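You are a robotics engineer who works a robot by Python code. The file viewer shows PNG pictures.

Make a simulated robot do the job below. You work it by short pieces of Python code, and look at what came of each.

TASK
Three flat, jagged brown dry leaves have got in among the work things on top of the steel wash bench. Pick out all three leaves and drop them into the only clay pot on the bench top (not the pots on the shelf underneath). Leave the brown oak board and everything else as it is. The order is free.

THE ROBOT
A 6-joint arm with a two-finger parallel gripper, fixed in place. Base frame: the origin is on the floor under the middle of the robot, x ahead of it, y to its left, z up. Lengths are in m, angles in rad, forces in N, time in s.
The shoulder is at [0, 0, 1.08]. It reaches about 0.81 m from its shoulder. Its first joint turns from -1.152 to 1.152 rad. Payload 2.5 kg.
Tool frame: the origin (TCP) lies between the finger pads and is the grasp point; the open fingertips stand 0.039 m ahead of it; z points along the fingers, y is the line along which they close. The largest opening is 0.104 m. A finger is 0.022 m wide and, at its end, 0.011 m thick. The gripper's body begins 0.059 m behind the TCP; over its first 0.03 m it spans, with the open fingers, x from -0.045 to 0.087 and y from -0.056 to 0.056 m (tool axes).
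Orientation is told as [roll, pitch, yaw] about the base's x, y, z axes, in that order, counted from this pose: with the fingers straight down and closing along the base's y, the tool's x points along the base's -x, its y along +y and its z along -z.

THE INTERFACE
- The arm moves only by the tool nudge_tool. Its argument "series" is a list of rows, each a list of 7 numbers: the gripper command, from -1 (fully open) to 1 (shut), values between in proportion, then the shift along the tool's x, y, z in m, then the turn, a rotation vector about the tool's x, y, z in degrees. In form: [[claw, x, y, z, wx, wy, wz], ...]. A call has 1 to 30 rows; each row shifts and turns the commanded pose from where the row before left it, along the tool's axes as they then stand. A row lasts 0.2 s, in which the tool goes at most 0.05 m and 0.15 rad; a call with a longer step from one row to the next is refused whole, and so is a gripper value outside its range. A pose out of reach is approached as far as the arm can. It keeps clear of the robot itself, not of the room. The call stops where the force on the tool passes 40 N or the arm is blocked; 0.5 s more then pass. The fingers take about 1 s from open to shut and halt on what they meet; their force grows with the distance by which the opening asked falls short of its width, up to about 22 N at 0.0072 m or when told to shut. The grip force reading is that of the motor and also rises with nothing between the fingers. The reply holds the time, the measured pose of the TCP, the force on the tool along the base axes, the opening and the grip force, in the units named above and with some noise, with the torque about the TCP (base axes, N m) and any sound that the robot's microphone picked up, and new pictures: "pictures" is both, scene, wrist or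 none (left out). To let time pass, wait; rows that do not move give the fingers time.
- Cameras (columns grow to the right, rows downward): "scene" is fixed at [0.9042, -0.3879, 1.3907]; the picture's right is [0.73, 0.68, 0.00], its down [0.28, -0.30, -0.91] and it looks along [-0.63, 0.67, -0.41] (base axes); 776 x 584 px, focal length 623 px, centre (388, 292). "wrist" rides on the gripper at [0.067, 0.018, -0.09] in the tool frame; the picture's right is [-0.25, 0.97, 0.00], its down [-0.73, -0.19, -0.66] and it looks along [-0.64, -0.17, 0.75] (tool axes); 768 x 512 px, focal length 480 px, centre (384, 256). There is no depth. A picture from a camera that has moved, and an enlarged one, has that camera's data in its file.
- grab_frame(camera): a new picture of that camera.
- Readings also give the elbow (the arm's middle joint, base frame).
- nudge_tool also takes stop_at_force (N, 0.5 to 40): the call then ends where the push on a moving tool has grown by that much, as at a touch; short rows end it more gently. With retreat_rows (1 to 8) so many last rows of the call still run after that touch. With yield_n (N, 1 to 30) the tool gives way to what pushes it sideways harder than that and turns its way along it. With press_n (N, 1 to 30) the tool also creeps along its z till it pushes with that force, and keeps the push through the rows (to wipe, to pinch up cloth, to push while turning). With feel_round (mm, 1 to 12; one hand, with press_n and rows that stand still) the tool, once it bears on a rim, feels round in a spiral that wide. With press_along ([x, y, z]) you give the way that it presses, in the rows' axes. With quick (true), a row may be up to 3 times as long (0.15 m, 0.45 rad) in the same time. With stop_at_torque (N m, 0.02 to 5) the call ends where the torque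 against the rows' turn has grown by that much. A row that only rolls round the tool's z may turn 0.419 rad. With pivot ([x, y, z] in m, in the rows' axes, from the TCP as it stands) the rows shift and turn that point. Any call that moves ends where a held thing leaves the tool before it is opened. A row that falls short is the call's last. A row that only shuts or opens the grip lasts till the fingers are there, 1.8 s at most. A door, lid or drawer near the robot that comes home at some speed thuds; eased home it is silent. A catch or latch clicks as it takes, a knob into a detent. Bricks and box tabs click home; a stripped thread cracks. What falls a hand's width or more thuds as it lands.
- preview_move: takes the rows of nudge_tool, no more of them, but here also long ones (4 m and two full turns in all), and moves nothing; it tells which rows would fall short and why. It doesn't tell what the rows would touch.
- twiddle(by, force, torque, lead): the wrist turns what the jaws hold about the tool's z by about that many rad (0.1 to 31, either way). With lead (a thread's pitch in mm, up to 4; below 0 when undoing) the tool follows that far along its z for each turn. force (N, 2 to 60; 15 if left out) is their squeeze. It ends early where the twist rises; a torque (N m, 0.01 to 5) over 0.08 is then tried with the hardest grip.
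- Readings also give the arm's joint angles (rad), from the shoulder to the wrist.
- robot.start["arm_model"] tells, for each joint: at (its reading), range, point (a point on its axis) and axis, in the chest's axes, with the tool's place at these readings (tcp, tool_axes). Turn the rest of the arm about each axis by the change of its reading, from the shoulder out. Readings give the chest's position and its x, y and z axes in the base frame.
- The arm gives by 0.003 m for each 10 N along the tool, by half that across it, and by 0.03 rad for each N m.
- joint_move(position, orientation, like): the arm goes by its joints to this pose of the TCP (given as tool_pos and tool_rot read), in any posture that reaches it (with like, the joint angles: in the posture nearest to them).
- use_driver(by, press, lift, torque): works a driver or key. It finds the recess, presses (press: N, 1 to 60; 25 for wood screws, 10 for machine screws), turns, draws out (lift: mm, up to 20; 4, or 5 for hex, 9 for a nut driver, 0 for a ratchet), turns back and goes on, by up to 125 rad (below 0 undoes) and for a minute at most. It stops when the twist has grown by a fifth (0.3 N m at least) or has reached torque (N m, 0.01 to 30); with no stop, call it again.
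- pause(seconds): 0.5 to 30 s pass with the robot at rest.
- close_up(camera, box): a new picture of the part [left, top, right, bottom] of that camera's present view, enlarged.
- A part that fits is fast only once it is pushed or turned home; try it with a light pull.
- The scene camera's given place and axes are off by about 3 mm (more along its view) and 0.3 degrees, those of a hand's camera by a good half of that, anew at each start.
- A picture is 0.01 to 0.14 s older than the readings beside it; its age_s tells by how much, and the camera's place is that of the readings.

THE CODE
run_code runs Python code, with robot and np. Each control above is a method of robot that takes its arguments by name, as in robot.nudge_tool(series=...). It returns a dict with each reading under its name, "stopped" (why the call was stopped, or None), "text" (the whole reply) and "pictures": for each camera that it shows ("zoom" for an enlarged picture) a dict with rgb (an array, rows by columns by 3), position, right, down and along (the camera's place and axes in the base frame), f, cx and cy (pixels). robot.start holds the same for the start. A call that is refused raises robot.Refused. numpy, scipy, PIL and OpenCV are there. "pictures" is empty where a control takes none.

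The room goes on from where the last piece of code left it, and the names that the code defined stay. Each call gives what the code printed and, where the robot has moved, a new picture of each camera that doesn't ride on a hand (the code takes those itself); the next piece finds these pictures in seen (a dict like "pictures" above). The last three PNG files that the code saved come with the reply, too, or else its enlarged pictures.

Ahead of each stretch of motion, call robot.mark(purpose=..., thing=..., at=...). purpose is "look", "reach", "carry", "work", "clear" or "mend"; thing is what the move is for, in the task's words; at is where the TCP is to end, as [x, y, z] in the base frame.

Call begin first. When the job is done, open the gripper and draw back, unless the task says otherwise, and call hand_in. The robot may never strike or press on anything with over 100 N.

Request:
begin()

```text
The code runs in /workdir/runs/start0.
clock: 0.0
tool_pos: [0.3999, -0.0495, 1.1968]
tool_rot: [0.0, -0.001, -0.002]
ft_force: [0.3, 0.9, -0.6]
moment: [0.03, -0.01, 0.02]
finger_gap: 0.1041
grip_force: 0.0
joint angles: [0.126, 0.325, 0.0, 1.271, -0.597, 1.873, -0.719]
elbow: [0.129, -0.0188, 1.3846]
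chest position: [0.0002, -0.0001, 1.0809]
chest axes: [[1.0, 0.0, 0.0], [0.0, 1.0, 0.0], [0.0, 0.0, 1.0]]
at 0 s; pictures: scene
```

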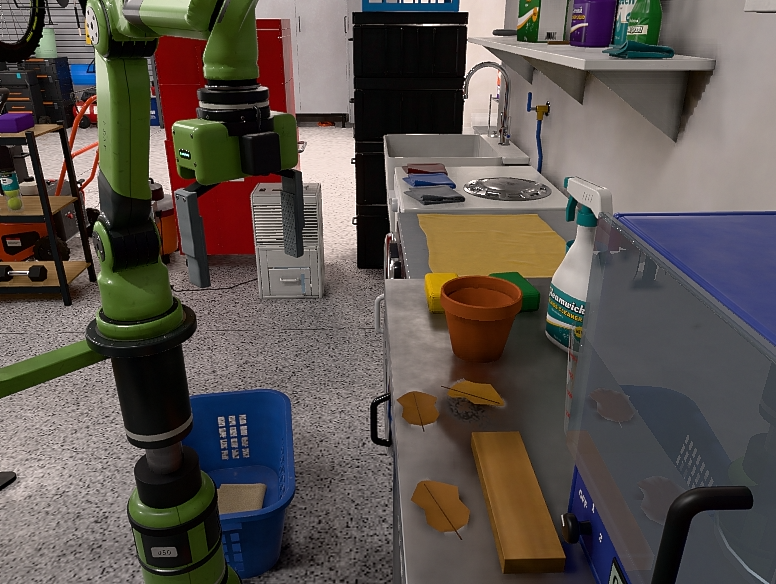

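```python
from PIL import Image
print(robot.start.keys())
print(robot.start['arm_model'])
S0=robot.grab_frame(camera='scene')['pictures']['scene']
W0=robot.grab_frame(camera='wrist')['pictures']['wrist']
for P in (S0,W0): print({k:v for k,v in P.items() if k!='rgb'})
Image.fromarray(W0['rgb']).save('w0.png')
Z1=robot.close_up(camera='scene',box=[370,340,570,490])['pictures']['zoom']
Z2=robot.close_up(camera='scene',box=[380,434,580,584])['pictures']['zoom']
Image.fromarray(Z1['rgb']).save('z1.png');Image.fromarray(Z2['rgb']).save('z2.png')
print({k:v for k,v in Z1.items() if k!='rgb'},Z1['rgb'].shape)
```

```text
dict_keys(['stopped', 'text', 'clock', 'tool_pos', 'tool_rot', 'ft_force', 'moment', 'finger_gap', 'grip_force', 'joint angles', 'elbow', 'chest position', 'chest axes', 'pictures', 'arm_model'])
{'at': [0.12497, 0.3255, 0.0, 1.27043, -0.59673, 1.87326, -0.71977], 'range': [[-1.11701, 1.11701], [-1.46608, 2.05949], [0.0, 0.0], [0.03491, 2.56563], [-2.86234, 2.86234], [-2.86234, 2.86234], [-3.00197, 3.00197]], 'point': [[0.0, 0.0, -0.115], [0.0, 0.0, 0.0], [0.0314, -0.0039, 0.0938], [0.1304, -0.0164, 0.3039], [0.2168, -0.0272, 0.3291], [0.3989, -0.0501, 0.3245], [0.399, -0.0501, 0.2605]], 'axis': [[0.0, 0.0, -1.0], [0.1247, 0.9922, 0.0], [0.0, 0.0, 0.0], [0.1247, 0.9922, 0.0], [0.9919, -0.1246, -0.0252], [0.5733, 0.6499, -0.4991], [0.0017, 0.0002, -1.0]], 'slides': [False, False, False, False, False, False, False], 'tcp': [0.3993, -0.0501, 0.116], 'tool_axes': [[-1.0, 0.0024, -0.0017], [0.0024, 1.0, 0.0002], [0.0017, 0.0002, -1.0]]}
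{'position': array([ 0.9042, -0.3879,  1.3907]), 'right': array([0.7287, 0.6848, 0.    ]), 'down': array([ 0.2797, -0.2976, -0.9128]), 'along': array([-0.6251,  0.6652, -0.4084]), 'f': 623.2, 'cx': 388.0, 'cy': 292.0, 'age_s': 0.072}
{'position': array([ 0.3326, -0.0305,  1.2868]), 'right': array([0.2549, 0.967 , 0.0035]), 'down': array([ 0.7271, -0.1941,  0.6585]), 'along': array([ 0.6374, -0.1654, -0.7526]), 'f': 480.4, 'cx': 384.0, 'cy': 256.0, 'age_s': 0.041}
{'position': array([ 0.9042, -0.3879,  1.3907]), 'right': array([0.7287, 0.6848, 0.    ]), 'down': array([ 0.2797, -0.2976, -0.9128]), 'along': array([-0.6251,  0.6652, -0.4084]), 'f': 2417.9, 'cx': 69.8, 'cy': -185.2, 'age_s': 0.072} (584, 776, 3)
at 0 s; pictures: w0.png, z1.png, z2.png
```

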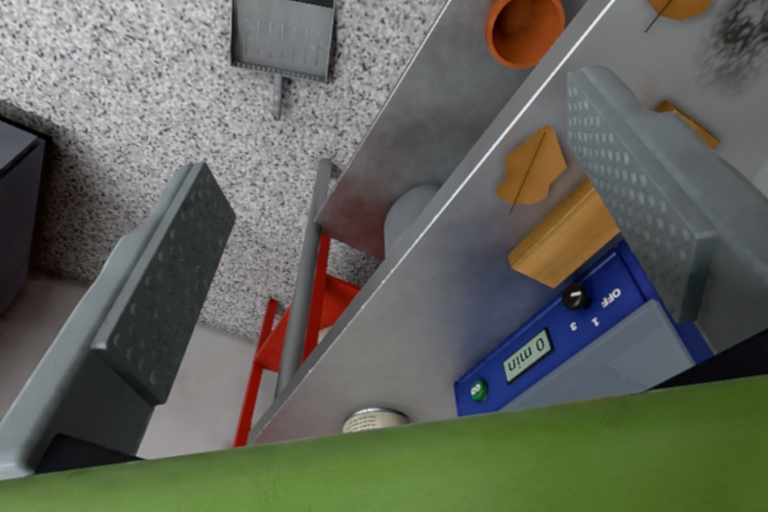

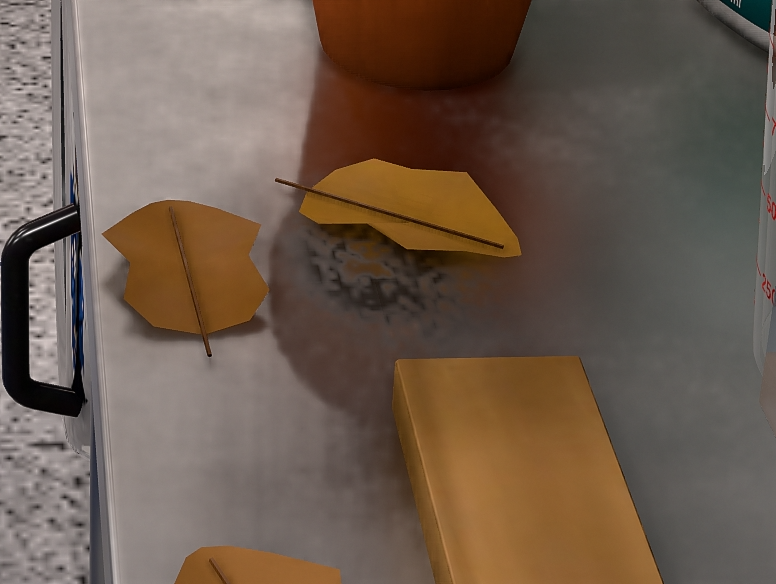

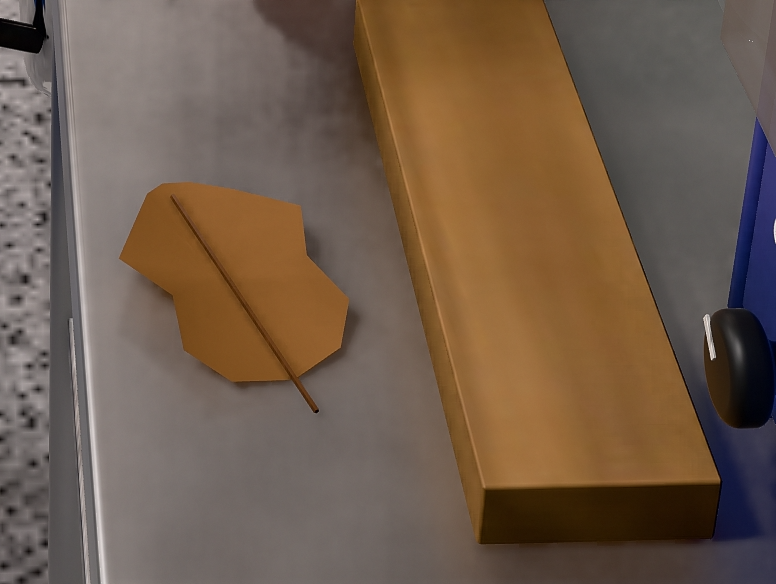

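```python
WZ1=robot.close_up(camera='wrist',box=[460,110,730,290])['pictures']['zoom']
WZ2=robot.close_up(camera='wrist',box=[588,0,768,120])['pictures']['zoom']
Z3=robot.close_up(camera='scene',box=[400,160,700,385])['pictures']['zoom']
Image.fromarray(WZ1['rgb']).save('wz1.png');Image.fromarray(WZ2['rgb']).save('wz2.png');Image.fromarray(Z3['rgb']).save('z3.png')
```

```text
at 0 s; pictures: wz1.png, wz2.png, z3.png
```

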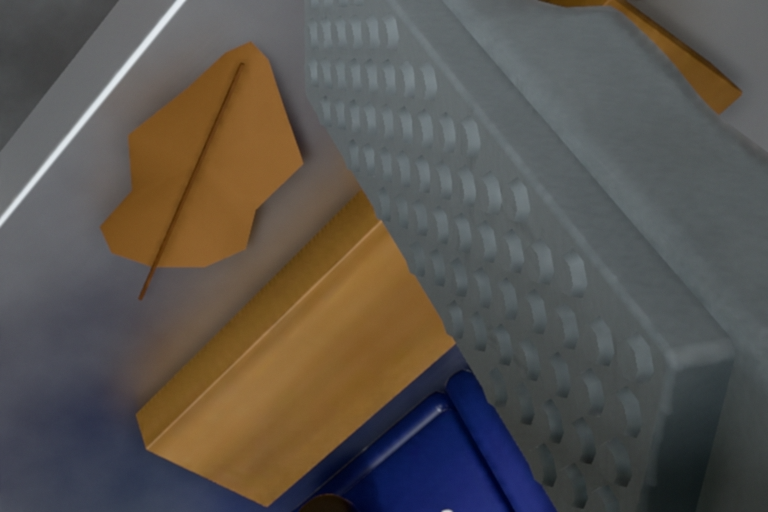

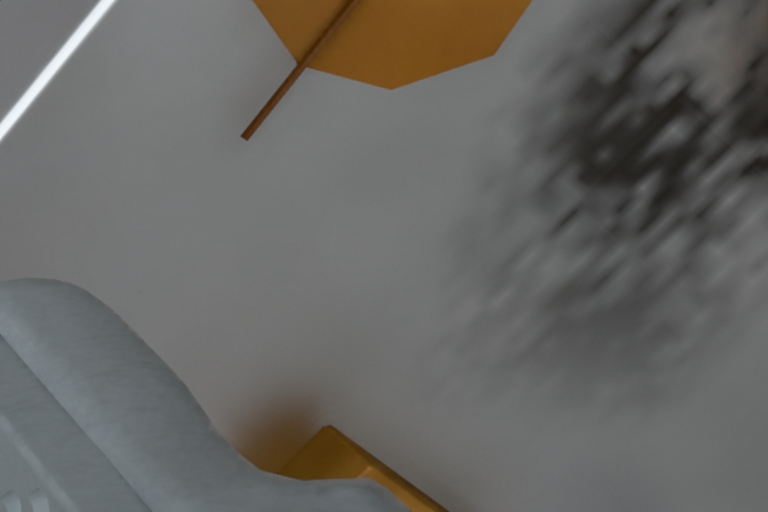

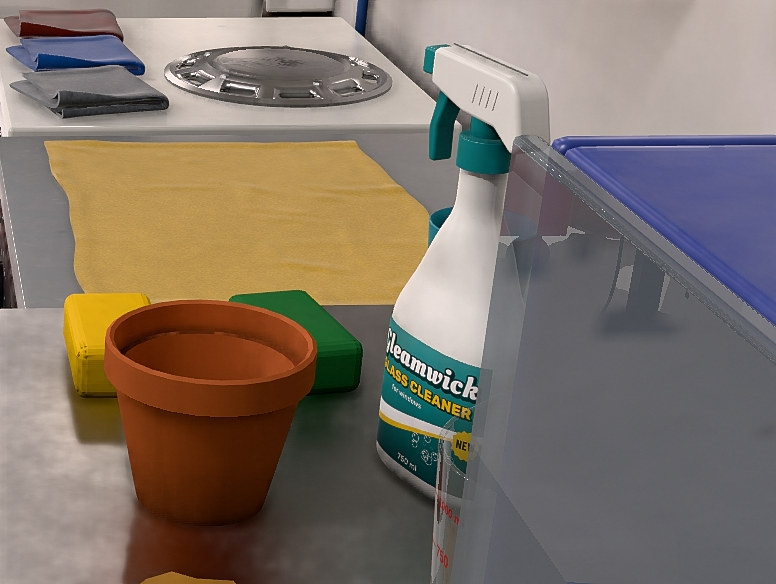

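```python
np.set_printoptions(precision=4,suppress=True)
def ray(P,u,v):
    d=np.array(P['along'])+np.array(P['right'])*(u-P['cx'])/P['f']+np.array(P['down'])*(v-P['cy'])/P['f']
    return np.array(P['position']),d/np.linalg.norm(d)
def tri(*obs):
    A=np.zeros((3,3));b=np.zeros(3);R=[]
    for P,u,v in obs:
        o,d=ray(P,u,v);M=np.eye(3)-np.outer(d,d);A+=M;b+=M@o;R.append((o,M))
    x=np.linalg.solve(A,b)
    return x,[round(float(np.linalg.norm(M@(x-o))),4) for o,M in R]
def onz(P,u,v,z):
    o,d=ray(P,u,v);return o+d*(z-o[2])/d[2]
def proj(P,x):
    r=np.array(x)-P['position'];z=r@P['along']
    return np.array([P['cx']+P['f']*(r@P['right'])/z,P['cy']+P['f']*(r@P['down'])/z])
print('A stem end',tri((Z2,316,411),(WZ1,141,298)))
print('A rib tip',tri((Z2,172,197),(WZ1,242,64)))
print('A left',tri((Z2,119,259),(WZ1,129,134)))
print('A r1',tri((Z2,302,206),(WZ1,303,162)))
print('A r notch',tri((Z2,307,256),(WZ1,256,209)))
print('A r2',tri((Z2,349,298),(WZ1,247,248)))
print('A l notch',tri((Z2,173,295),(WZ1,131,191)))
print('A l2',tri((Z2,184,349),(WZ1,101,228)))
print('A l3',tri((Z2,234,382),(WZ1,111,253)))
print('A r3',tri((Z2,342,347),(WZ1,205,267)))
print('board top near left',tri((Z2,484,488),(WZ1,147,448)))
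print('board bot near left',tri((Z2,479,544),(WZ1,136,414)))
print('board top near right',tri((Z2,720,482),(WZ1,268,506)))
print('board top far left',tri((Z1,397,361),(WZ2,369,467)))
print('board top far right',tri((Z1,580,356),(WZ1,742,92)))
print('B stem end',tri((Z1,210,355),(WZ2,245,138)))
```

```text
A stem end (array([0.634 , 0.0149, 0.9028]), [0.0047, 0.0047])
A rib tip (array([0.5533, 0.0522, 0.9021]), [0.0049, 0.0049])
A left (array([0.5643, 0.0159, 0.9095]), [0.0047, 0.0047])
A r1 (array([0.5881, 0.068 , 0.9097]), [0.0046, 0.0046])
A r notch (array([0.6018, 0.0529, 0.9099]), [0.0049, 0.0049])
A r2 (array([0.6185, 0.0501, 0.9074]), [0.0048, 0.0048])
A l notch (array([0.5847, 0.0147, 0.9103]), [0.0045, 0.0045])
A l2 (array([0.598 , 0.004 , 0.9077]), [0.0048, 0.0048])
A l3 (array([0.6123, 0.007 , 0.9033]), [0.0043, 0.0043])
A r3 (array([0.6258, 0.037 , 0.9036]), [0.0046, 0.0046])
board top near left (array([0.6883, 0.0089, 0.9205]), [0.0046, 0.0046])
board bot near left (array([0.6885, 0.0088, 0.9017]), [0.0044, 0.0044])
board top near right (array([0.7292, 0.0502, 0.9208]), [0.0048, 0.0048])
board top far left (array([0.5487, 0.1486, 0.9198]), [0.0053, 0.0053])
board top far right (array([0.5896, 0.1902, 0.92  ]), [0.0049, 0.0049])
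B stem end (array([0.4887, 0.1284, 0.902 ]), [0.0053, 0.0053])
at 0 s; pictures: none, as the robot has not moved
```

```python
def uv(p): return np.array([(p[0]+p[1])/2**.5,(-p[0]+p[1])/2**.5])
for n,P,u,v,z in [('B stem',Z1,210,355,.902),('B tip',Z1,171,207,.902),('B l1',Z1,102,235,.909),('B r1',Z1,261,225,.909),('B ln',Z1,130,263,.91),('B rn',Z1,249,254,.91),('B l2',Z1,124,297,.908),('B r2',Z1,268,289,.908),
 ('C stem',Z1,277,180,.902),('C tip',Z1,503,246,.902),('C a',Z1,467,172,.909),('C an',Z1,411,168,.909),('C a2',Z1,374,158,.908),('C b',Z1,408,249,.909),('C bn',Z1,366,224,.909),('C b2',Z1,320,224,.908),('C point',Z1,521,255,.902),
 ('pot base front',Z3,200,525,.90),('pot base l',Z3,137,497,.9),('pot base r',Z3,265,500,.9),('bottle l',Z3,378,455,.9),('beaker',Z1,757,370,.9),('beaker2',Z1,776,420,.9),('machine corner',Z2,728,305,.9),('edge',Z2,100,560,.9),('edge',Z1,80,20,.9)]:
    p=onz(P,u,v,z);print(n,p,uv(p))
for z in (.98,.99,1.0,1.01):
    pts=[onz(Z3,u,v,z) for u,v in [(105,340),(317,345),(208,299),(212,385)]]
    print(z,(pts[0]+pts[1])/2,np.linalg.norm(pts[0]-pts[1]),(pts[2]+pts[3])/2,np.linalg.norm(pts[2]-pts[3]))
Z4=robot.close_up(camera='scene',box=[390,355,520,453])['pictures']['zoom']
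Z5=robot.close_up(camera='scene',box=[416,268,546,366])['pictures']['zoom']
Z6=robot.close_up(camera='scene',box=[500,290,776,584])['pictures']['zoom']
Image.fromarray(Z4['rgb']).save('z4.png');Image.fromarray(Z5['rgb']).save('z5.png');Image.fromarray(Z6['rgb']).save('z6.png')
```

```text
B stem [0.4889 0.1216 0.902 ] [ 0.4317 -0.2597]
B tip [0.4219 0.1791 0.902 ] [ 0.4249 -0.1717]
B l1 [0.4227 0.141  0.909 ] [ 0.3986 -0.1992]
B r1 [0.4595 0.1841 0.909 ] [ 0.4551 -0.1947]
B ln [0.4422 0.134  0.91  ] [ 0.4074 -0.218 ]
B rn [0.4686 0.1662 0.91  ] [ 0.4489 -0.2138]
B l2 [0.4521 0.1199 0.908 ] [ 0.4045 -0.2349]
B r2 [0.4847 0.1569 0.908 ] [ 0.4537 -0.2318]
C stem [0.4386 0.2195 0.902 ] [ 0.4654 -0.155 ]
C tip [0.5238 0.2408 0.902 ] [ 0.5406 -0.2001]
C a [0.4927 0.2627 0.909 ] [ 0.5342 -0.1626]
C an [0.4761 0.2508 0.909 ] [ 0.5141 -0.1593]
C a2 [0.4612 0.2484 0.908 ] [ 0.5017 -0.1505]
C b [0.5061 0.2076 0.909 ] [ 0.5047 -0.2111]
C bn [0.4862 0.2101 0.909 ] [ 0.4923 -0.1952]
C b2 [0.4734 0.2001 0.908 ] [ 0.4763 -0.1932]
C point [0.5315 0.2405 0.902 ] [ 0.5459 -0.2058]
pot base front [0.4354 0.3116 0.9   ] [ 0.5282 -0.0875]
pot base l [0.3874 0.3126 0.9   ] [ 0.495  -0.0529]
pot base r [0.4467 0.3633 0.9   ] [ 0.5728 -0.059 ]
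bottle l [0.467  0.4624 0.9   ] [ 0.6572 -0.0033]
beaker [0.6233 0.2406 0.9   ] [ 0.6108 -0.2706]
beaker2 [0.6405 0.2213 0.9   ] [ 0.6094 -0.2964]
machine corner [0.6919 0.1207 0.9   ] [ 0.5746 -0.4038]
edge [ 0.6218 -0.0626  0.9   ] [ 0.3954 -0.4839]
edge [0.3    0.2613 0.9   ] [ 0.3969 -0.0273]
0.98 [0.3855 0.3842 0.98  ] 0.1314183016663512 [0.3824 0.3877 0.98  ] 0.1329010174593897
0.99 [0.3981 0.3654 0.99  ] 0.1282184404132137 [0.3951 0.3688 0.99  ] 0.12966505404425963
1.0 [0.4108 0.3466 1.    ] 0.12501857916007644 [0.4078 0.3499 1.    ] 0.12642909062912977
1.01 [0.4234 0.3278 1.01  ] 0.12181871790693906 [0.4205 0.331  1.01  ] 0.12319312721399961
at 0 s; pictures: z4.png, z5.png, z6.png
```

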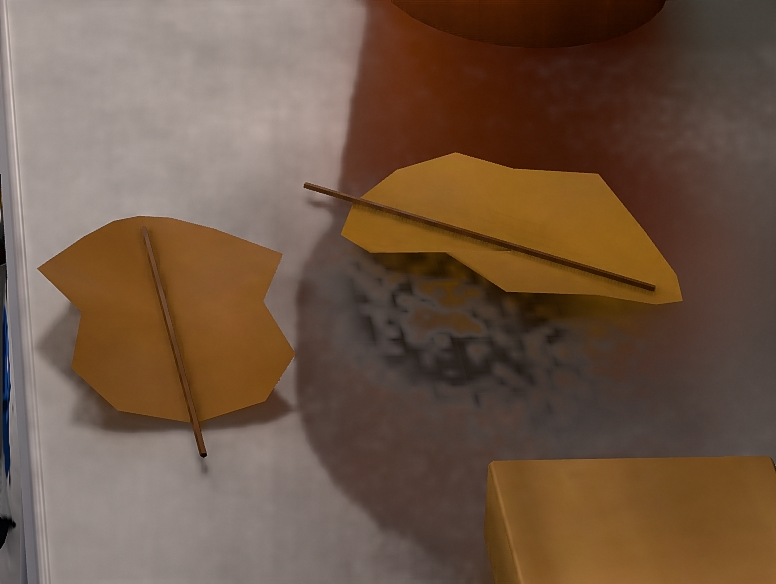

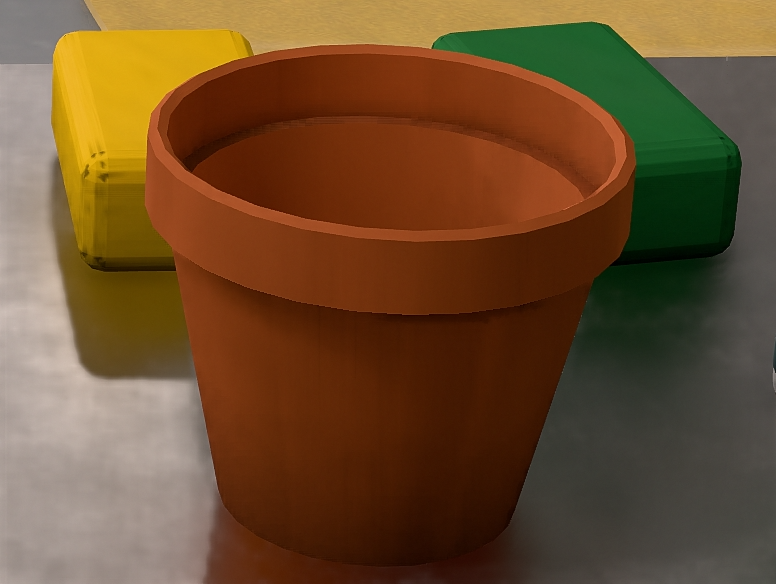

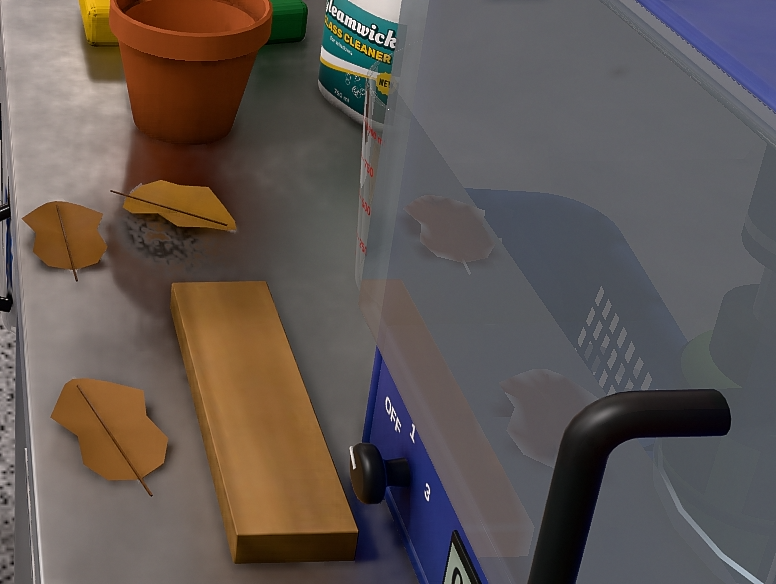

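```python
from scipy.spatial.transform import Rotation as Rot, Slerp
from PIL import ImageDraw
R0=np.diag([-1.,1,-1])
def Rof(rpy): return Rot.from_euler('xyz',rpy).as_matrix()@R0
def overlay(P,pts,name,col=(255,0,0)):
    im=Image.fromarray(P['rgb']).convert('RGB');d=ImageDraw.Draw(im)
    for p in pts:
        u,v=proj(P,p);d.line([u-5,v,u+5,v],fill=col);d.line([u,v-5,u,v+5],fill=col)
    im.save(name)
def tips(r):
    p=np.array(r['tool_pos']);R=Rof(r['tool_rot']);g=r['finger_gap']/2
    return [p+R@np.array([x,s*(g+t),.039]) for x in(-.011,.011) for s in(-1,1) for t in (0,.011)]
G0=robot.close_up(camera='scene',box=[160,180,320,300])['pictures']['zoom']
overlay(G0,tips(robot.start),'g0.png')
overlay(W0,tips(robot.start),'g1.png')
G1=robot.close_up(camera='scene',box=[120,40,400,250])['pictures']['zoom']
Image.fromarray(G1['rgb']).save('g2.png')
print('knob',tri((S0,570,527),(W0,574,297)),uv(tri((S0,570,527),(W0,574,297))[0]))
for z in (1.15,1.2,1.22,1.25): print(z,uv(onz(S0,600,213,z)),uv(onz(S0,776,372,z)))
p=tri((Z6,357,305),(W0,653,298));print('door low corner',p,uv(p[0]))
```

```text
knob (array([0.7226, 0.0644, 0.9443]), [0.0043, 0.0043]) [ 0.5565 -0.4654]
1.15 [ 0.6693 -0.1295] [ 0.6623 -0.5287]
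1.2 [ 0.6061 -0.2924] [ 0.6006 -0.6086]
1.22 [ 0.5808 -0.3575] [ 0.5759 -0.6406]
1.25 [ 0.5429 -0.4553] [ 0.5388 -0.6886]
door low corner (array([0.6833, 0.1158, 0.9939]), [0.0053, 0.0053]) [ 0.5651 -0.4013]
at 0 s; pictures: g0.png, g1.png, g2.png
```

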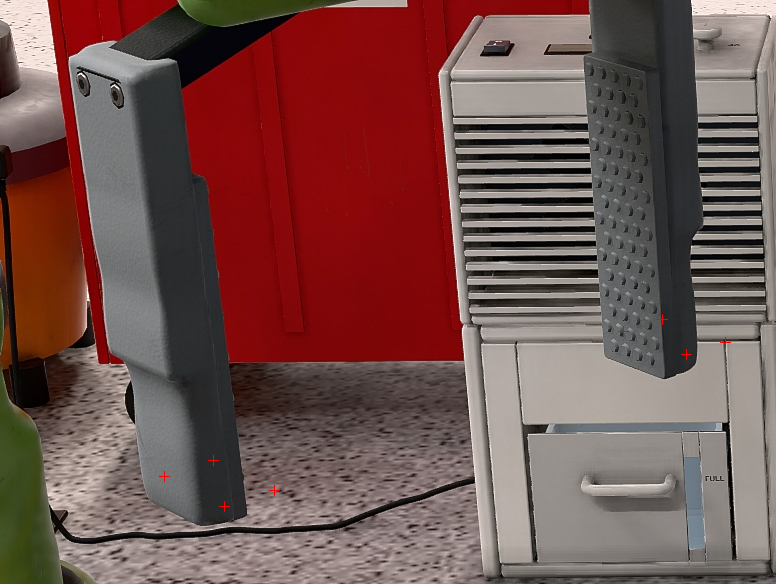

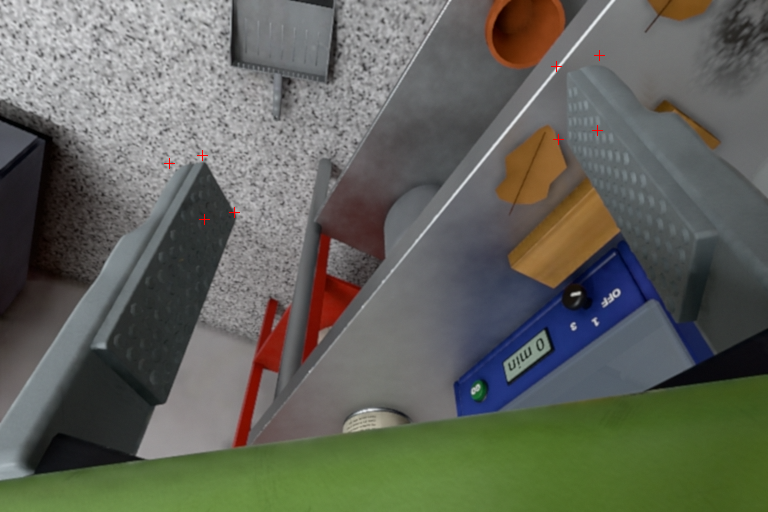

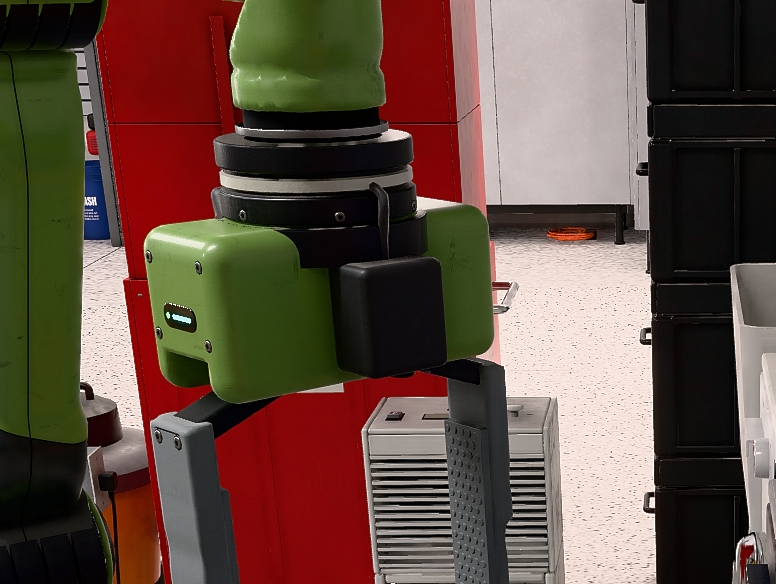

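```python
from scipy.optimize import least_squares
def corr(P,c):
    Q=dict(P);M=Rot.from_rotvec(c[3:6]).as_matrix()
    Q['position']=np.array(P['position'])+c[:3]
    for k in('right','down','along'):Q[k]=M@np.array(P[k])
    return Q
def tp(r,x,s,t=0,z=.039): return np.array(r['tool_pos'])+Rof(r['tool_rot'])@np.array([x,s*(r['finger_gap']/2+t),z])
r0=robot.start
known=[(G0,(246,517),tp(r0,-.0105,-1)),(G0,(665,378),tp(r0,-.0105,1)),(G0,(604,357),tp(r0,.0105,1))]
pairs=[((Z2,316,411),(WZ1,141,298)),((Z2,172,197),(WZ1,242,64)),((Z2,119,259),(WZ1,129,134)),((Z2,302,206),(WZ1,303,162)),((Z2,307,256),(WZ1,256,209)),((Z2,349,298),(WZ1,247,248)),((Z2,173,295),(WZ1,131,191)),((Z2,184,349),(WZ1,101,228)),((Z2,484,488),(WZ1,147,448)),((Z2,479,544),(WZ1,136,414)),((Z2,720,482),(WZ1,268,506)),((Z1,397,361),(WZ2,369,467)),((Z1,580,356),(WZ1,742,92)),((Z1,210,355),(WZ2,245,138))]
def res(c):
    out=[]
    for P,px,X in known: out+=list((proj(corr(P,c[:6]),X)-px)/P['f']*.62/.001)
    for a,b in pairs:
        A=corr(a[0],c[:6]);B=corr(b[0],c[6:]);o1,d1=ray(A,*a[1:]);o2,d2=ray(B,*b[1:]);n=np.cross(d1,d2);out.append((o1-o2)@n/np.linalg.norm(n)/.0007)
    out+=list(c[:3]/.003)+list(c[3:6]/.005)+list(c[6:9]/.0017)+list(c[9:]/.003)
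    return out
s=least_squares(res,np.zeros(12));cs=s.x[:6];print(s.x,s.cost)
for a,b in pairs: print(tri((corr(a[0],cs),*a[1:]),(corr(b[0],s.x[6:]),*b[1:])))
def claw(g): return float(np.clip(1-2*g/.104,-1,1))
def rows_from(poses,p,R):
    rows=[]
    for g,q,Q in poses:
        rows.append([claw(g),*map(float,R.T@(q-p)),*map(float,np.degrees(Rot.from_matrix(R.T@Q).as_rotvec()))]);p,R=q,Q
    return rows
from scipy.special import comb
def path(p,R,ctrl,R1,g0,g1,step=.04,turn=.12,nmin=2,gspan=(0,.7),rspan=(0,1)):
    C=np.array([p,*ctrl]);n=len(C)-1;t=np.linspace(0,1,400)
    B=sum(comb(n,i)*(t**i*(1-t)**(n-i))[:,None]*C[i] for i in range(n+1))
    L=np.r_[0,np.cumsum(np.linalg.norm(np.diff(B,axis=0),axis=1))]
    rv=Rot.from_matrix(R.T@R1).as_rotvec()
    for N in range(nmin,31):
        k=np.arange(1,N+1)/N;s=.25*k+.75*(1-np.cos(np.pi*k))/2
        f=lambda sp:np.clip((s-sp[0])/(sp[1]-sp[0]),0,1)
        poses=[(g0+(g1-g0)*a,np.array([np.interp(si*L[-1],L,B[:,j]) for j in range(3)]),R@Rot.from_rotvec(rv*b).as_matrix()) for si,a,b in zip(s,f(gspan),f(rspan))]
        rows=rows_from(poses,p,R);A=np.array(rows)
        if np.linalg.norm(A[:,1:4],axis=1).max()<=step and np.radians(np.linalg.norm(A[:,4:],axis=1).max())<=turn: return rows
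    raise Exception('too long')
def here(r): return np.array(r['tool_pos']),Rof(r['tool_rot'])
def Y(d): return Rof([0,0,np.radians(d)])
rows=path(*here(r0),[[.52,.02,1.15],[.565,.04,1.01]],Y(-25),.104,.076)
print(len(rows));print(robot.preview_move(series=rows)['text'])
for tgt,yaw in [([.595,.037,.94],-25),([.415,.345,1.05],-25),([.46,.152,.94],-41),([.415,.345,1.05],-41),([.495,.232,.94],14),([.415,.345,1.05],14)]:
    print(robot.preview_move(series=rows_from([(.08,np.array(tgt),Y(yaw))],*here(r0)))['text'])
```

```text
[ 0.0002  0.0027  0.0019  0.0053  0.0013 -0.0034 -0.0006 -0.0012 -0.0004
 -0.0012  0.0008 -0.0003] 3.500884465830261
(array([0.6334, 0.0167, 0.906 ]), [0.0, 0.0])
(array([0.553 , 0.0539, 0.9057]), [0.0001, 0.0001])
(array([0.5638, 0.0177, 0.9131]), [0.0001, 0.0001])
(array([0.5879, 0.0697, 0.913 ]), [0.0002, 0.0002])
(array([0.6014, 0.0545, 0.9132]), [0.0001, 0.0001])
(array([0.6181, 0.0518, 0.9106]), [0.0, 0.0])
(array([0.5842, 0.0165, 0.9138]), [0.0002, 0.0002])
(array([0.5974, 0.0058, 0.9111]), [0.0002, 0.0002])
(array([0.6877, 0.0106, 0.9234]), [0.0, 0.0])
(array([0.6879, 0.0105, 0.9047]), [0.0002, 0.0002])
(array([0.7289, 0.0518, 0.9235]), [0.0002, 0.0002])
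(array([0.549 , 0.1502, 0.923 ]), [0.0002, 0.0002])
(array([0.59  , 0.1919, 0.9229]), [0.0002, 0.0002])
(array([0.489 , 0.1299, 0.9058]), [0.0001, 0.0001])
10
every row is in reach
every row is in reach
every row is in reach
every row is in reach
every row is in reach
every row is in reach
every row is in reach
at 0 s; pictures: scene
```

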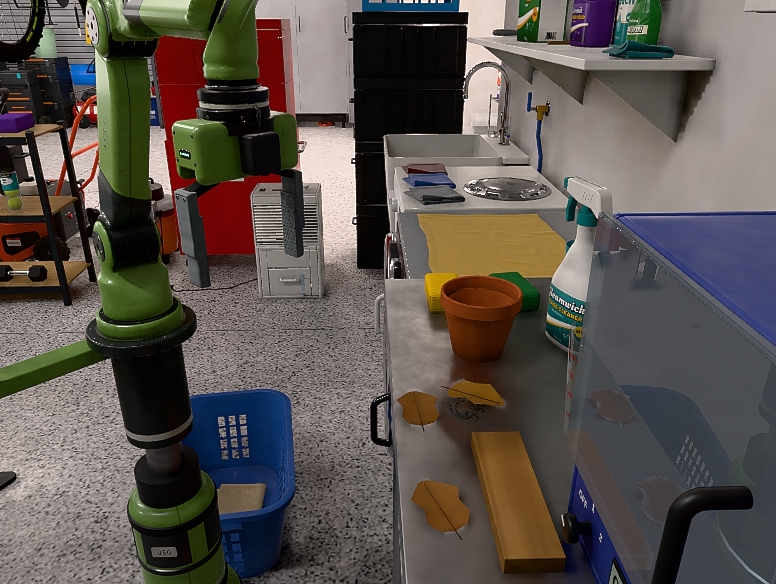

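```python
robot.mark(purpose='reach',thing='dry leaf beside the oak board',at=[.593,.036,.946])
rows=path(*here(r0),[[.52,.02,1.15],[.572,.038,1.005]],Y(-25),.104,.076)
r1=robot.nudge_tool(series=rows,pictures='wrist');print(r1['text'])
W1=robot.grab_frame(camera='wrist')['pictures']['wrist']
overlay(W1,tips(r1),'w1.png')
G1=robot.close_up(camera='scene',box=[330,390,550,555])['pictures']['zoom']
overlay(corr(G1,cs),tips(r1),'g1.png')
```

```text
clock: 2.5
tool_pos: [0.5698, 0.0388, 1.0052]
tool_rot: [0.003, -0.002, -0.437]
ft_force: [0.1, 0.7, -0.3]
moment: [0.0, -0.01, -0.05]
finger_gap: 0.0749
grip_force: 0.0
joint angles: [-0.066, 1.044, 0.0, 0.661, -0.524, 1.721, -0.023]
elbow: [0.2993, 0.0203, 1.2223]
joints allow a turn about the tool's z of: [2.967, -2.967]
chest position: [0.0002, -0.0001, 1.0809]
chest axes: [[1.0, 0.0, 0.0], [0.0, 1.0, 0.0], [0.0, 0.0, 1.0]]
at 3 s; pictures: scene, w1.png, g1.png
```

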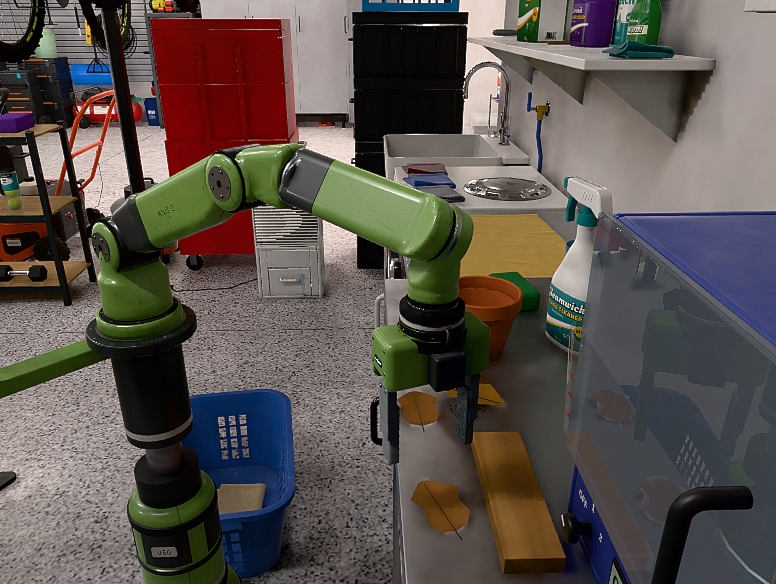

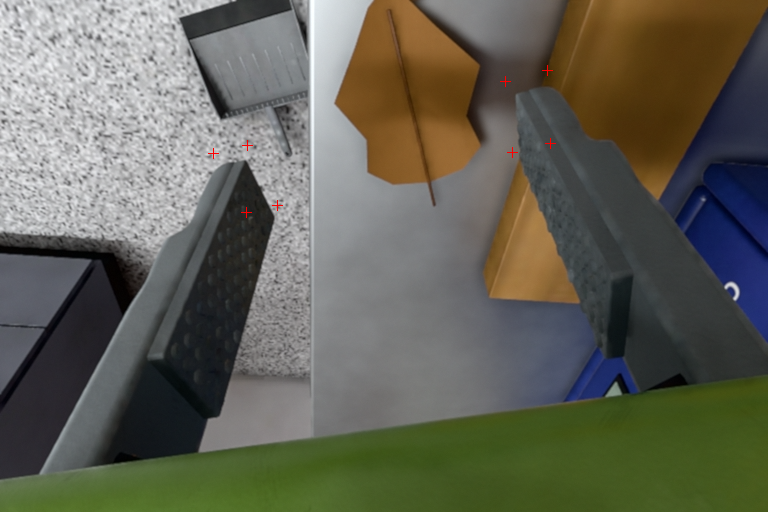

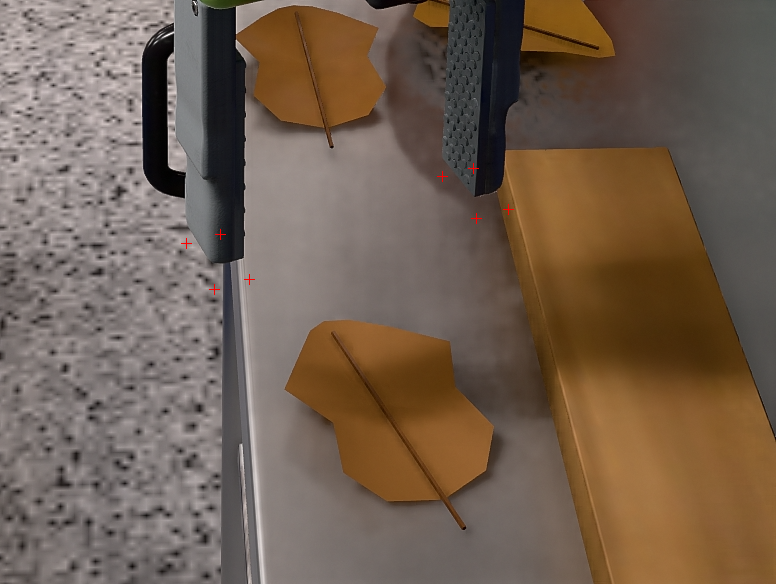

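```python
Wa=robot.close_up(camera='wrist',box=[190,130,340,230])['pictures']['zoom']
Wb=robot.close_up(camera='wrist',box=[460,70,610,170])['pictures']['zoom']
Wc=robot.close_up(camera='wrist',box=[260,0,590,220])['pictures']['zoom']
for n,P in(('a',Wa),('b',Wb),('c',Wc)):Image.fromarray(P['rgb']).save(f'w{n}.png')
def fing(P,r,u,v,s):
    p,R=here(r);o,d=ray(P,u,v);o=R.T@(o-p);d=R.T@d
    return o+d*(s*r['finger_gap']/2-o[1])/d[1]
def fingx(P,r,u,v,x):
    p,R=here(r);o,d=ray(P,u,v);o=R.T@(o-p);d=R.T@d
    return o+d*(x-o[0])/d[0]
for P,r,L in((W0,r0,[(205,163,-1,1),(236,216,-1,-1),(567,72,1,1),(568,143,1,-1)]),(W1,r1,[(245,160,-1,1),(274,216,-1,-1),(516,94,1,1),(520,163,1,-1)])):
    for u,v,s_,x in L: print(fing(P,r,u,v,s_),fingx(P,r,u,v,x*.0102))
```

```text
[ 0.0088 -0.052   0.0382] [ 0.0102 -0.0503  0.0351]
[-0.012  -0.052   0.0385] [-0.0102 -0.0505  0.0356]
[0.013  0.052  0.0297] [0.0102 0.0538 0.036 ]
[-0.0069  0.052   0.0294] [-0.0102  0.0535  0.0348]
[ 0.0097 -0.0374  0.0327] [ 0.0102 -0.037   0.0317]
[-0.0109 -0.0374  0.033 ] [-0.0102 -0.037   0.0319]
[0.0138 0.0374 0.024 ] [0.0102 0.0387 0.0316]
[-0.0074  0.0374  0.0268] [-0.0102  0.0382  0.0312]
at 3 s; pictures: wa.png, wb.png, wc.png
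```

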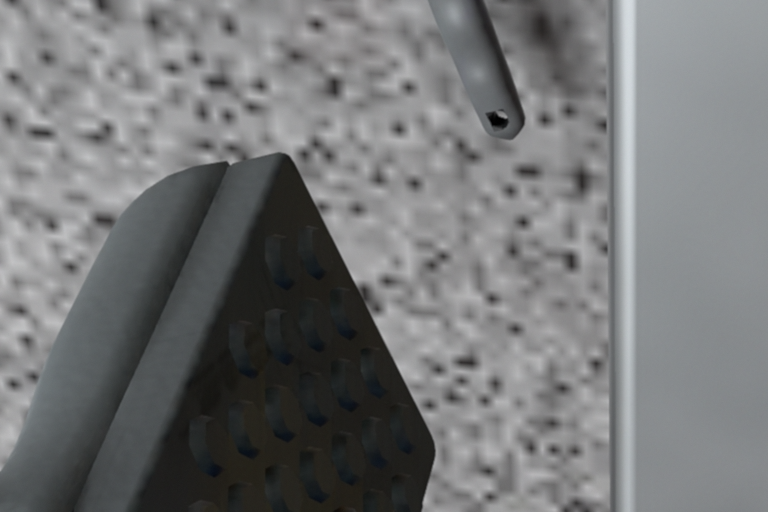

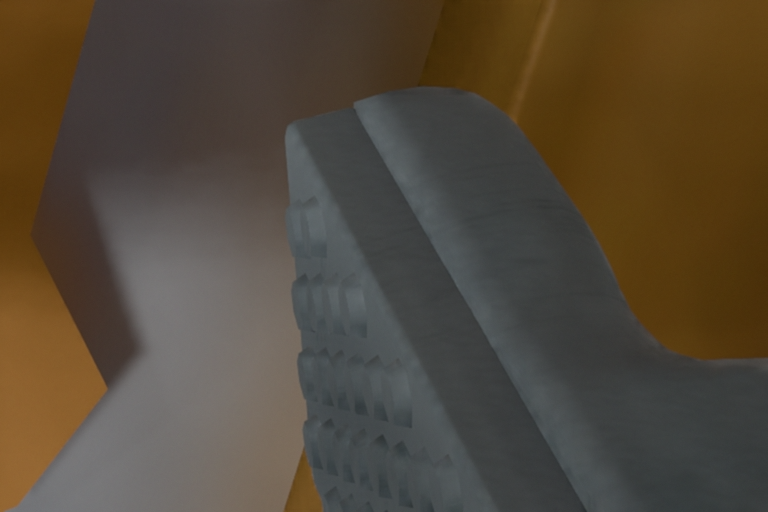

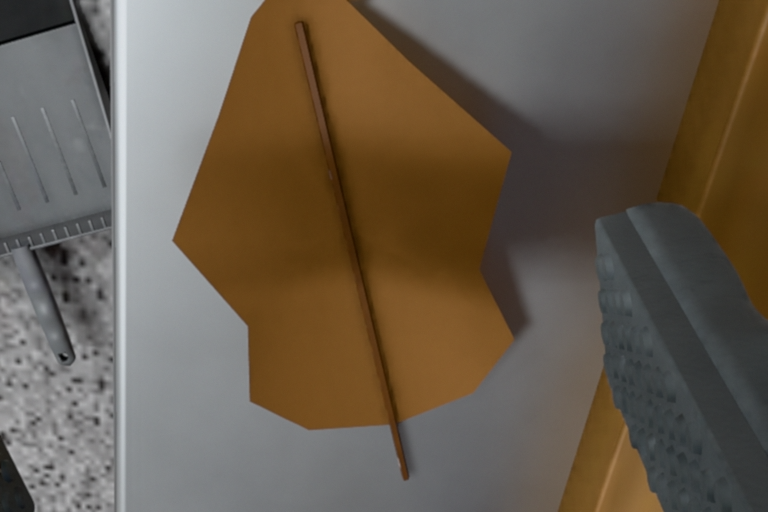

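```python
def corrw(P,c):
    B=np.array([P['right'],P['down'],P['along']]).T
    return corr(P,np.r_[B@c[:3],B@c[3:6]])
def isS(P): return abs(P['position'][0]-.9042)<1e-3
tracks={
'A stem':[(Z2,316,411),(WZ1,141,298),(Wc,406,478)],
'A tip':[(Z2,172,197),(WZ1,242,64),(Wc,299,23)],
'A l1':[(Z2,119,259),(WZ1,129,134),(Wc,173,240)],
'A r1':[(Z2,302,206),(WZ1,303,162),(Wc,512,153)],
'A rn':[(Z2,307,256),(WZ1,256,209),(Wc,481,270)],
'A r2':[(Z2,349,298),(WZ1,247,248),(Wc,514,340)],
'A ln':[(Z2,173,295),(WZ1,131,191),(Wc,248,325)],
'A l2':[(Z2,184,349),(WZ1,101,228),(Wc,250,401)],
'A l3':[(Z2,234,382),(WZ1,111,253),(Wc,309,430)],
'A r3':[(Z2,342,347),(WZ1,205,267),(Wc,472,393)],
'bd tnl':[(Z2,484,488),(WZ1,147,448),(W1,490,297.5)],
'bd bnl':[(Z2,479,544),(WZ1,136,414),(W1,483.5,272)],
'bd tnr':[(Z2,720,482),(WZ1,268,506)],
'bd tfl':[(Z1,397,361),(WZ2,369,467)],
'bd tfr':[(Z1,580,356),(WZ1,742,92)],
'B stem':[(Z1,210,355),(WZ2,245,138)]}
fobs=[(G0,r0,246,517,-1,-1),(G0,r0,665,378,1,-1),(G0,r0,604,357,1,1),(G1,r1,243,259,-1,-1),(G1,r1,476,197,1,-1),(G1,r1,443,159,1,1),
(W0,r0,205,163,-1,1),(W0,r0,236,216,-1,-1),(W0,r0,567,72,1,1),(W0,r0,568,143,1,-1),(Wa,r1,288,152,-1,1),(Wa,r1,436,447,-1,-1),(Wb,r1,285,125,1,1),(W1,r1,520,163,1,-1)]
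def fix(P,c=None):
    c=CAL if c is None else c
    return corr(P,c[:6]) if isS(P) else corrw(P,c[6:12])
def res(c):
    out=[]
    for k,obs in tracks.items():
        ob=[(fix(P,c),u,v) for P,u,v in obs];X=tri(*ob)[0]
        for P,u,v in ob: out+=list((proj(P,X)-(u,v))/P['f']*np.linalg.norm(X-P['position'])/.0005)
    for P,r,u,v,s_,x in fobs:
        X=tp(r,x*c[12],s_,c[13],c[14]-c[15]*(.104-r['finger_gap']));Q=fix(P,c)
        out+=list((proj(Q,X)-(u,v))/P['f']*np.linalg.norm(X-Q['position'])/.0008)
    out+=list(c[:3]/.003)+list(c[3:6]/.005)+list(c[6:9]/.0017)+list(c[9:12]/.003)+[(c[12]-.0105)/.001,c[13]/.001]
    return out
c0=np.r_[np.zeros(12),.0105,0,.037,.13]
s=least_squares(res,c0,x_scale=.001);CAL=s.x;print(CAL,s.cost)
print(np.sqrt(np.diag(np.linalg.inv(s.jac.T@s.jac))))
PT={k:tri(*[(fix(P),u,v) for P,u,v in obs])[0] for k,obs in tracks.items()}
ax=PT['A stem']-PT['A tip'];print(np.degrees(np.arctan2(ax[1],ax[0])))
cA=(PT['A ln']+PT['A rn'])/2;print(cA)
for k,X in PT.items():print(k,X,Y(-25).T@(X-cA))
```

```text
[ 0.0026  0.0004  0.0029  0.0025  0.0028 -0.0057 -0.0008 -0.0011  0.0002
  0.0038 -0.0025 -0.0017  0.0105  0.0009  0.0395  0.1615] 11.629738152823007
[0.002  0.0015 0.0021 0.0024 0.0028 0.0025 0.0003 0.0011 0.0012 0.0012
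 0.0012 0.0021 0.0002 0.0003 0.0017 0.0263]
-24.962429686337
[0.5929 0.0364 0.9095]
A stem [0.6337 0.0173 0.902 ] [-0.0451 -0.0001  0.0076]
A tip [0.5529 0.0549 0.9019] [ 0.0441 -0.0001  0.0077]
A l1 [0.5637 0.0182 0.9095] [ 0.0188 -0.0288  0.0001]
A r1 [0.5882 0.0705 0.9092] [0.0187 0.0289 0.0003]
A rn [0.6018 0.0554 0.9093] [0.     0.021  0.0002]
A r2 [0.6184 0.0524 0.9067] [-0.0164  0.0253  0.0028]
A ln [0.584  0.0174 0.9097] [-0.     -0.021  -0.0002]
A l2 [0.5973 0.0064 0.9071] [-0.0166 -0.0253  0.0025]
A l3 [0.6118 0.0094 0.9026] [-0.0285 -0.0165  0.0069]
A r3 [0.6255 0.0394 0.9028] [-0.0283  0.0165  0.0068]
bd tnl [0.6885 0.0113 0.9192] [-0.0972  0.0177 -0.0096]
bd bnl [0.6884 0.0112 0.9001] [-0.0972  0.0175  0.0094]
bd tnr [0.7301 0.0527 0.9191] [-0.1174  0.0727 -0.0096]
bd tfl [0.549  0.1519 0.919 ] [ 0.0886  0.0862 -0.0094]
bd tfr [0.5905 0.194  0.9186] [ 0.0688  0.1418 -0.0091]
B stem [0.4885 0.1315 0.9019] [0.1348 0.0421 0.0076]
at 3 s; pictures: none, as the robot has not moved
```

```python
tA=np.array([.5938,.0352,.9347])
robot.mark(purpose='reach',thing='dry leaf beside the oak board',at=tA.tolist())
rows=path(*here(r1),[tA+[0,0,.04],tA],Y(-25),.076,.065,step=.025,gspan=(0,.1))
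r2=robot.nudge_tool(series=rows,pictures='wrist');print(len(rows),r2['text'])
W2=robot.grab_frame(camera='wrist')['pictures']['wrist'];Image.fromarray(W2['rgb']).save('w2.png')
G2=robot.close_up(camera='scene',box=[380,445,530,558])['pictures']['zoom'];Image.fromarray(G2['rgb']).save('g2.png')
```

```text
4 clock: 3.8
tool_pos: [0.5963, 0.0335, 0.9317]
tool_rot: [-0.005, 0.001, -0.436]
ft_force: [-0.6, -0.5, 1.6]
moment: [0.02, 0.0, 0.02]
finger_gap: 0.0651
grip_force: 0.2
joint angles: [-0.058, 1.309, 0.0, 0.353, -0.56, 1.789, -0.063]
elbow: [0.3278, 0.0168, 1.1398]
joints allow a turn about the tool's z of: [3.142, -2.967]
chest position: [0.0002, -0.0001, 1.0809]
chest axes: [[1.0, 0.0, 0.0], [0.0, 1.0, 0.0], [0.0, 0.0, 1.0]]
at 4 s; pictures: scene, w2.png, g2.png
```

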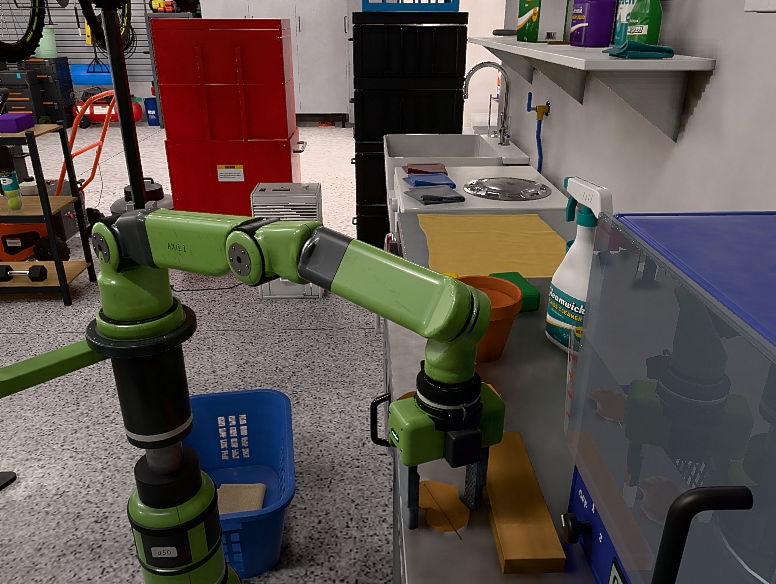

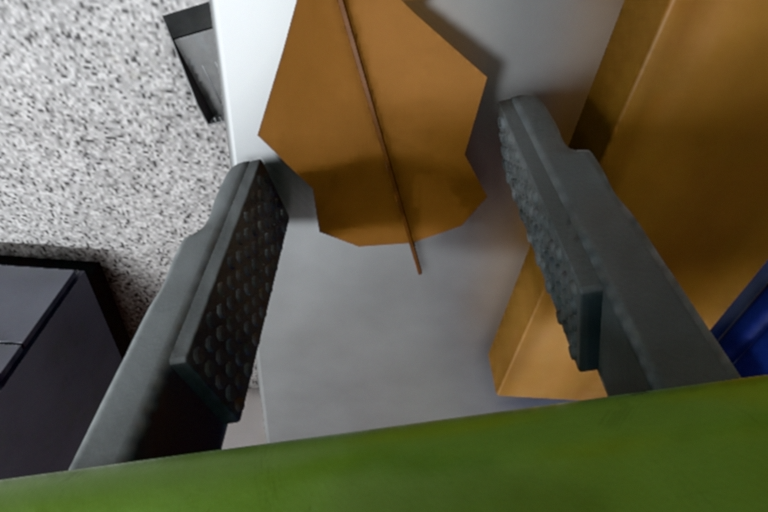

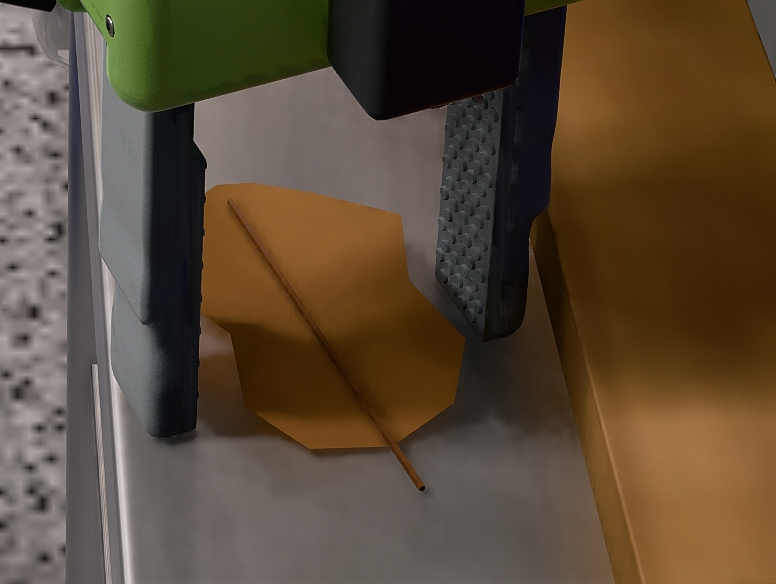

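```python
r3=robot.nudge_tool(series=[[claw(.045),0,0,0,0,0,0]],pictures='wrist');print(r3['text'])
W3=robot.grab_frame(camera='wrist')['pictures']['wrist'];Image.fromarray(W3['rgb']).save('w3.png')
G3=robot.close_up(camera='scene',box=[380,445,530,558])['pictures']['zoom'];Image.fromarray(G3['rgb']).save('g3.png')
def circ(pts):
    pts=np.array(pts)[:,:2];A=np.c_[2*pts,np.ones(len(pts))];x=np.linalg.lstsq(A,(pts**2).sum(1),rcond=None)[0];return x[:2],np.sqrt(x[2]+x[:2]@x[:2])
print('base',circ([onz(fix(Z5),u,v,.9) for u,v in [(221,499),(245,528),(300,555),(385,567),(450,559),(490,540),(510,522)]]))
for z in(.995,1.0,1.005):print(z,circ([onz(fix(Z5),u,v,z) for u,v in [(148,130),(180,85),(270,53),(370,44),(480,54),(580,90),(636,155),(600,205),(520,233),(420,241),(300,227),(200,190)]]))
```

```text
clock: 4.3
tool_pos: [0.5963, 0.0334, 0.9318]
tool_rot: [-0.003, 0.001, -0.436]
ft_force: [-0.3, -0.8, -0.6]
mean force: [0.13, -0.06, -0.04]
moment: [0.02, -0.01, 0.0]
finger_gap: 0.0457
grip_force: 2.2
joint angles: [-0.058, 1.309, 0.0, 0.354, -0.56, 1.787, -0.061]
elbow: [0.3278, 0.0168, 1.1398]
joints allow a turn about the tool's z of: [3.142, -2.967]
chest position: [0.0002, -0.0001, 1.0809]
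chest axes: [[1.0, 0.0, 0.0], [0.0, 1.0, 0.0], [0.0, 0.0, 1.0]]
base (array([0.4127, 0.3556]), np.float64(0.03956710361527934))
0.995 (array([0.4002, 0.3759]), np.float64(0.06440189745197518))
1.0 (array([0.4066, 0.3664]), np.float64(0.06359396976558157))
1.005 (array([0.4129, 0.3568]), np.float64(0.06278604207918626))
at 4 s; pictures: scene, w3.png, g3.png
```

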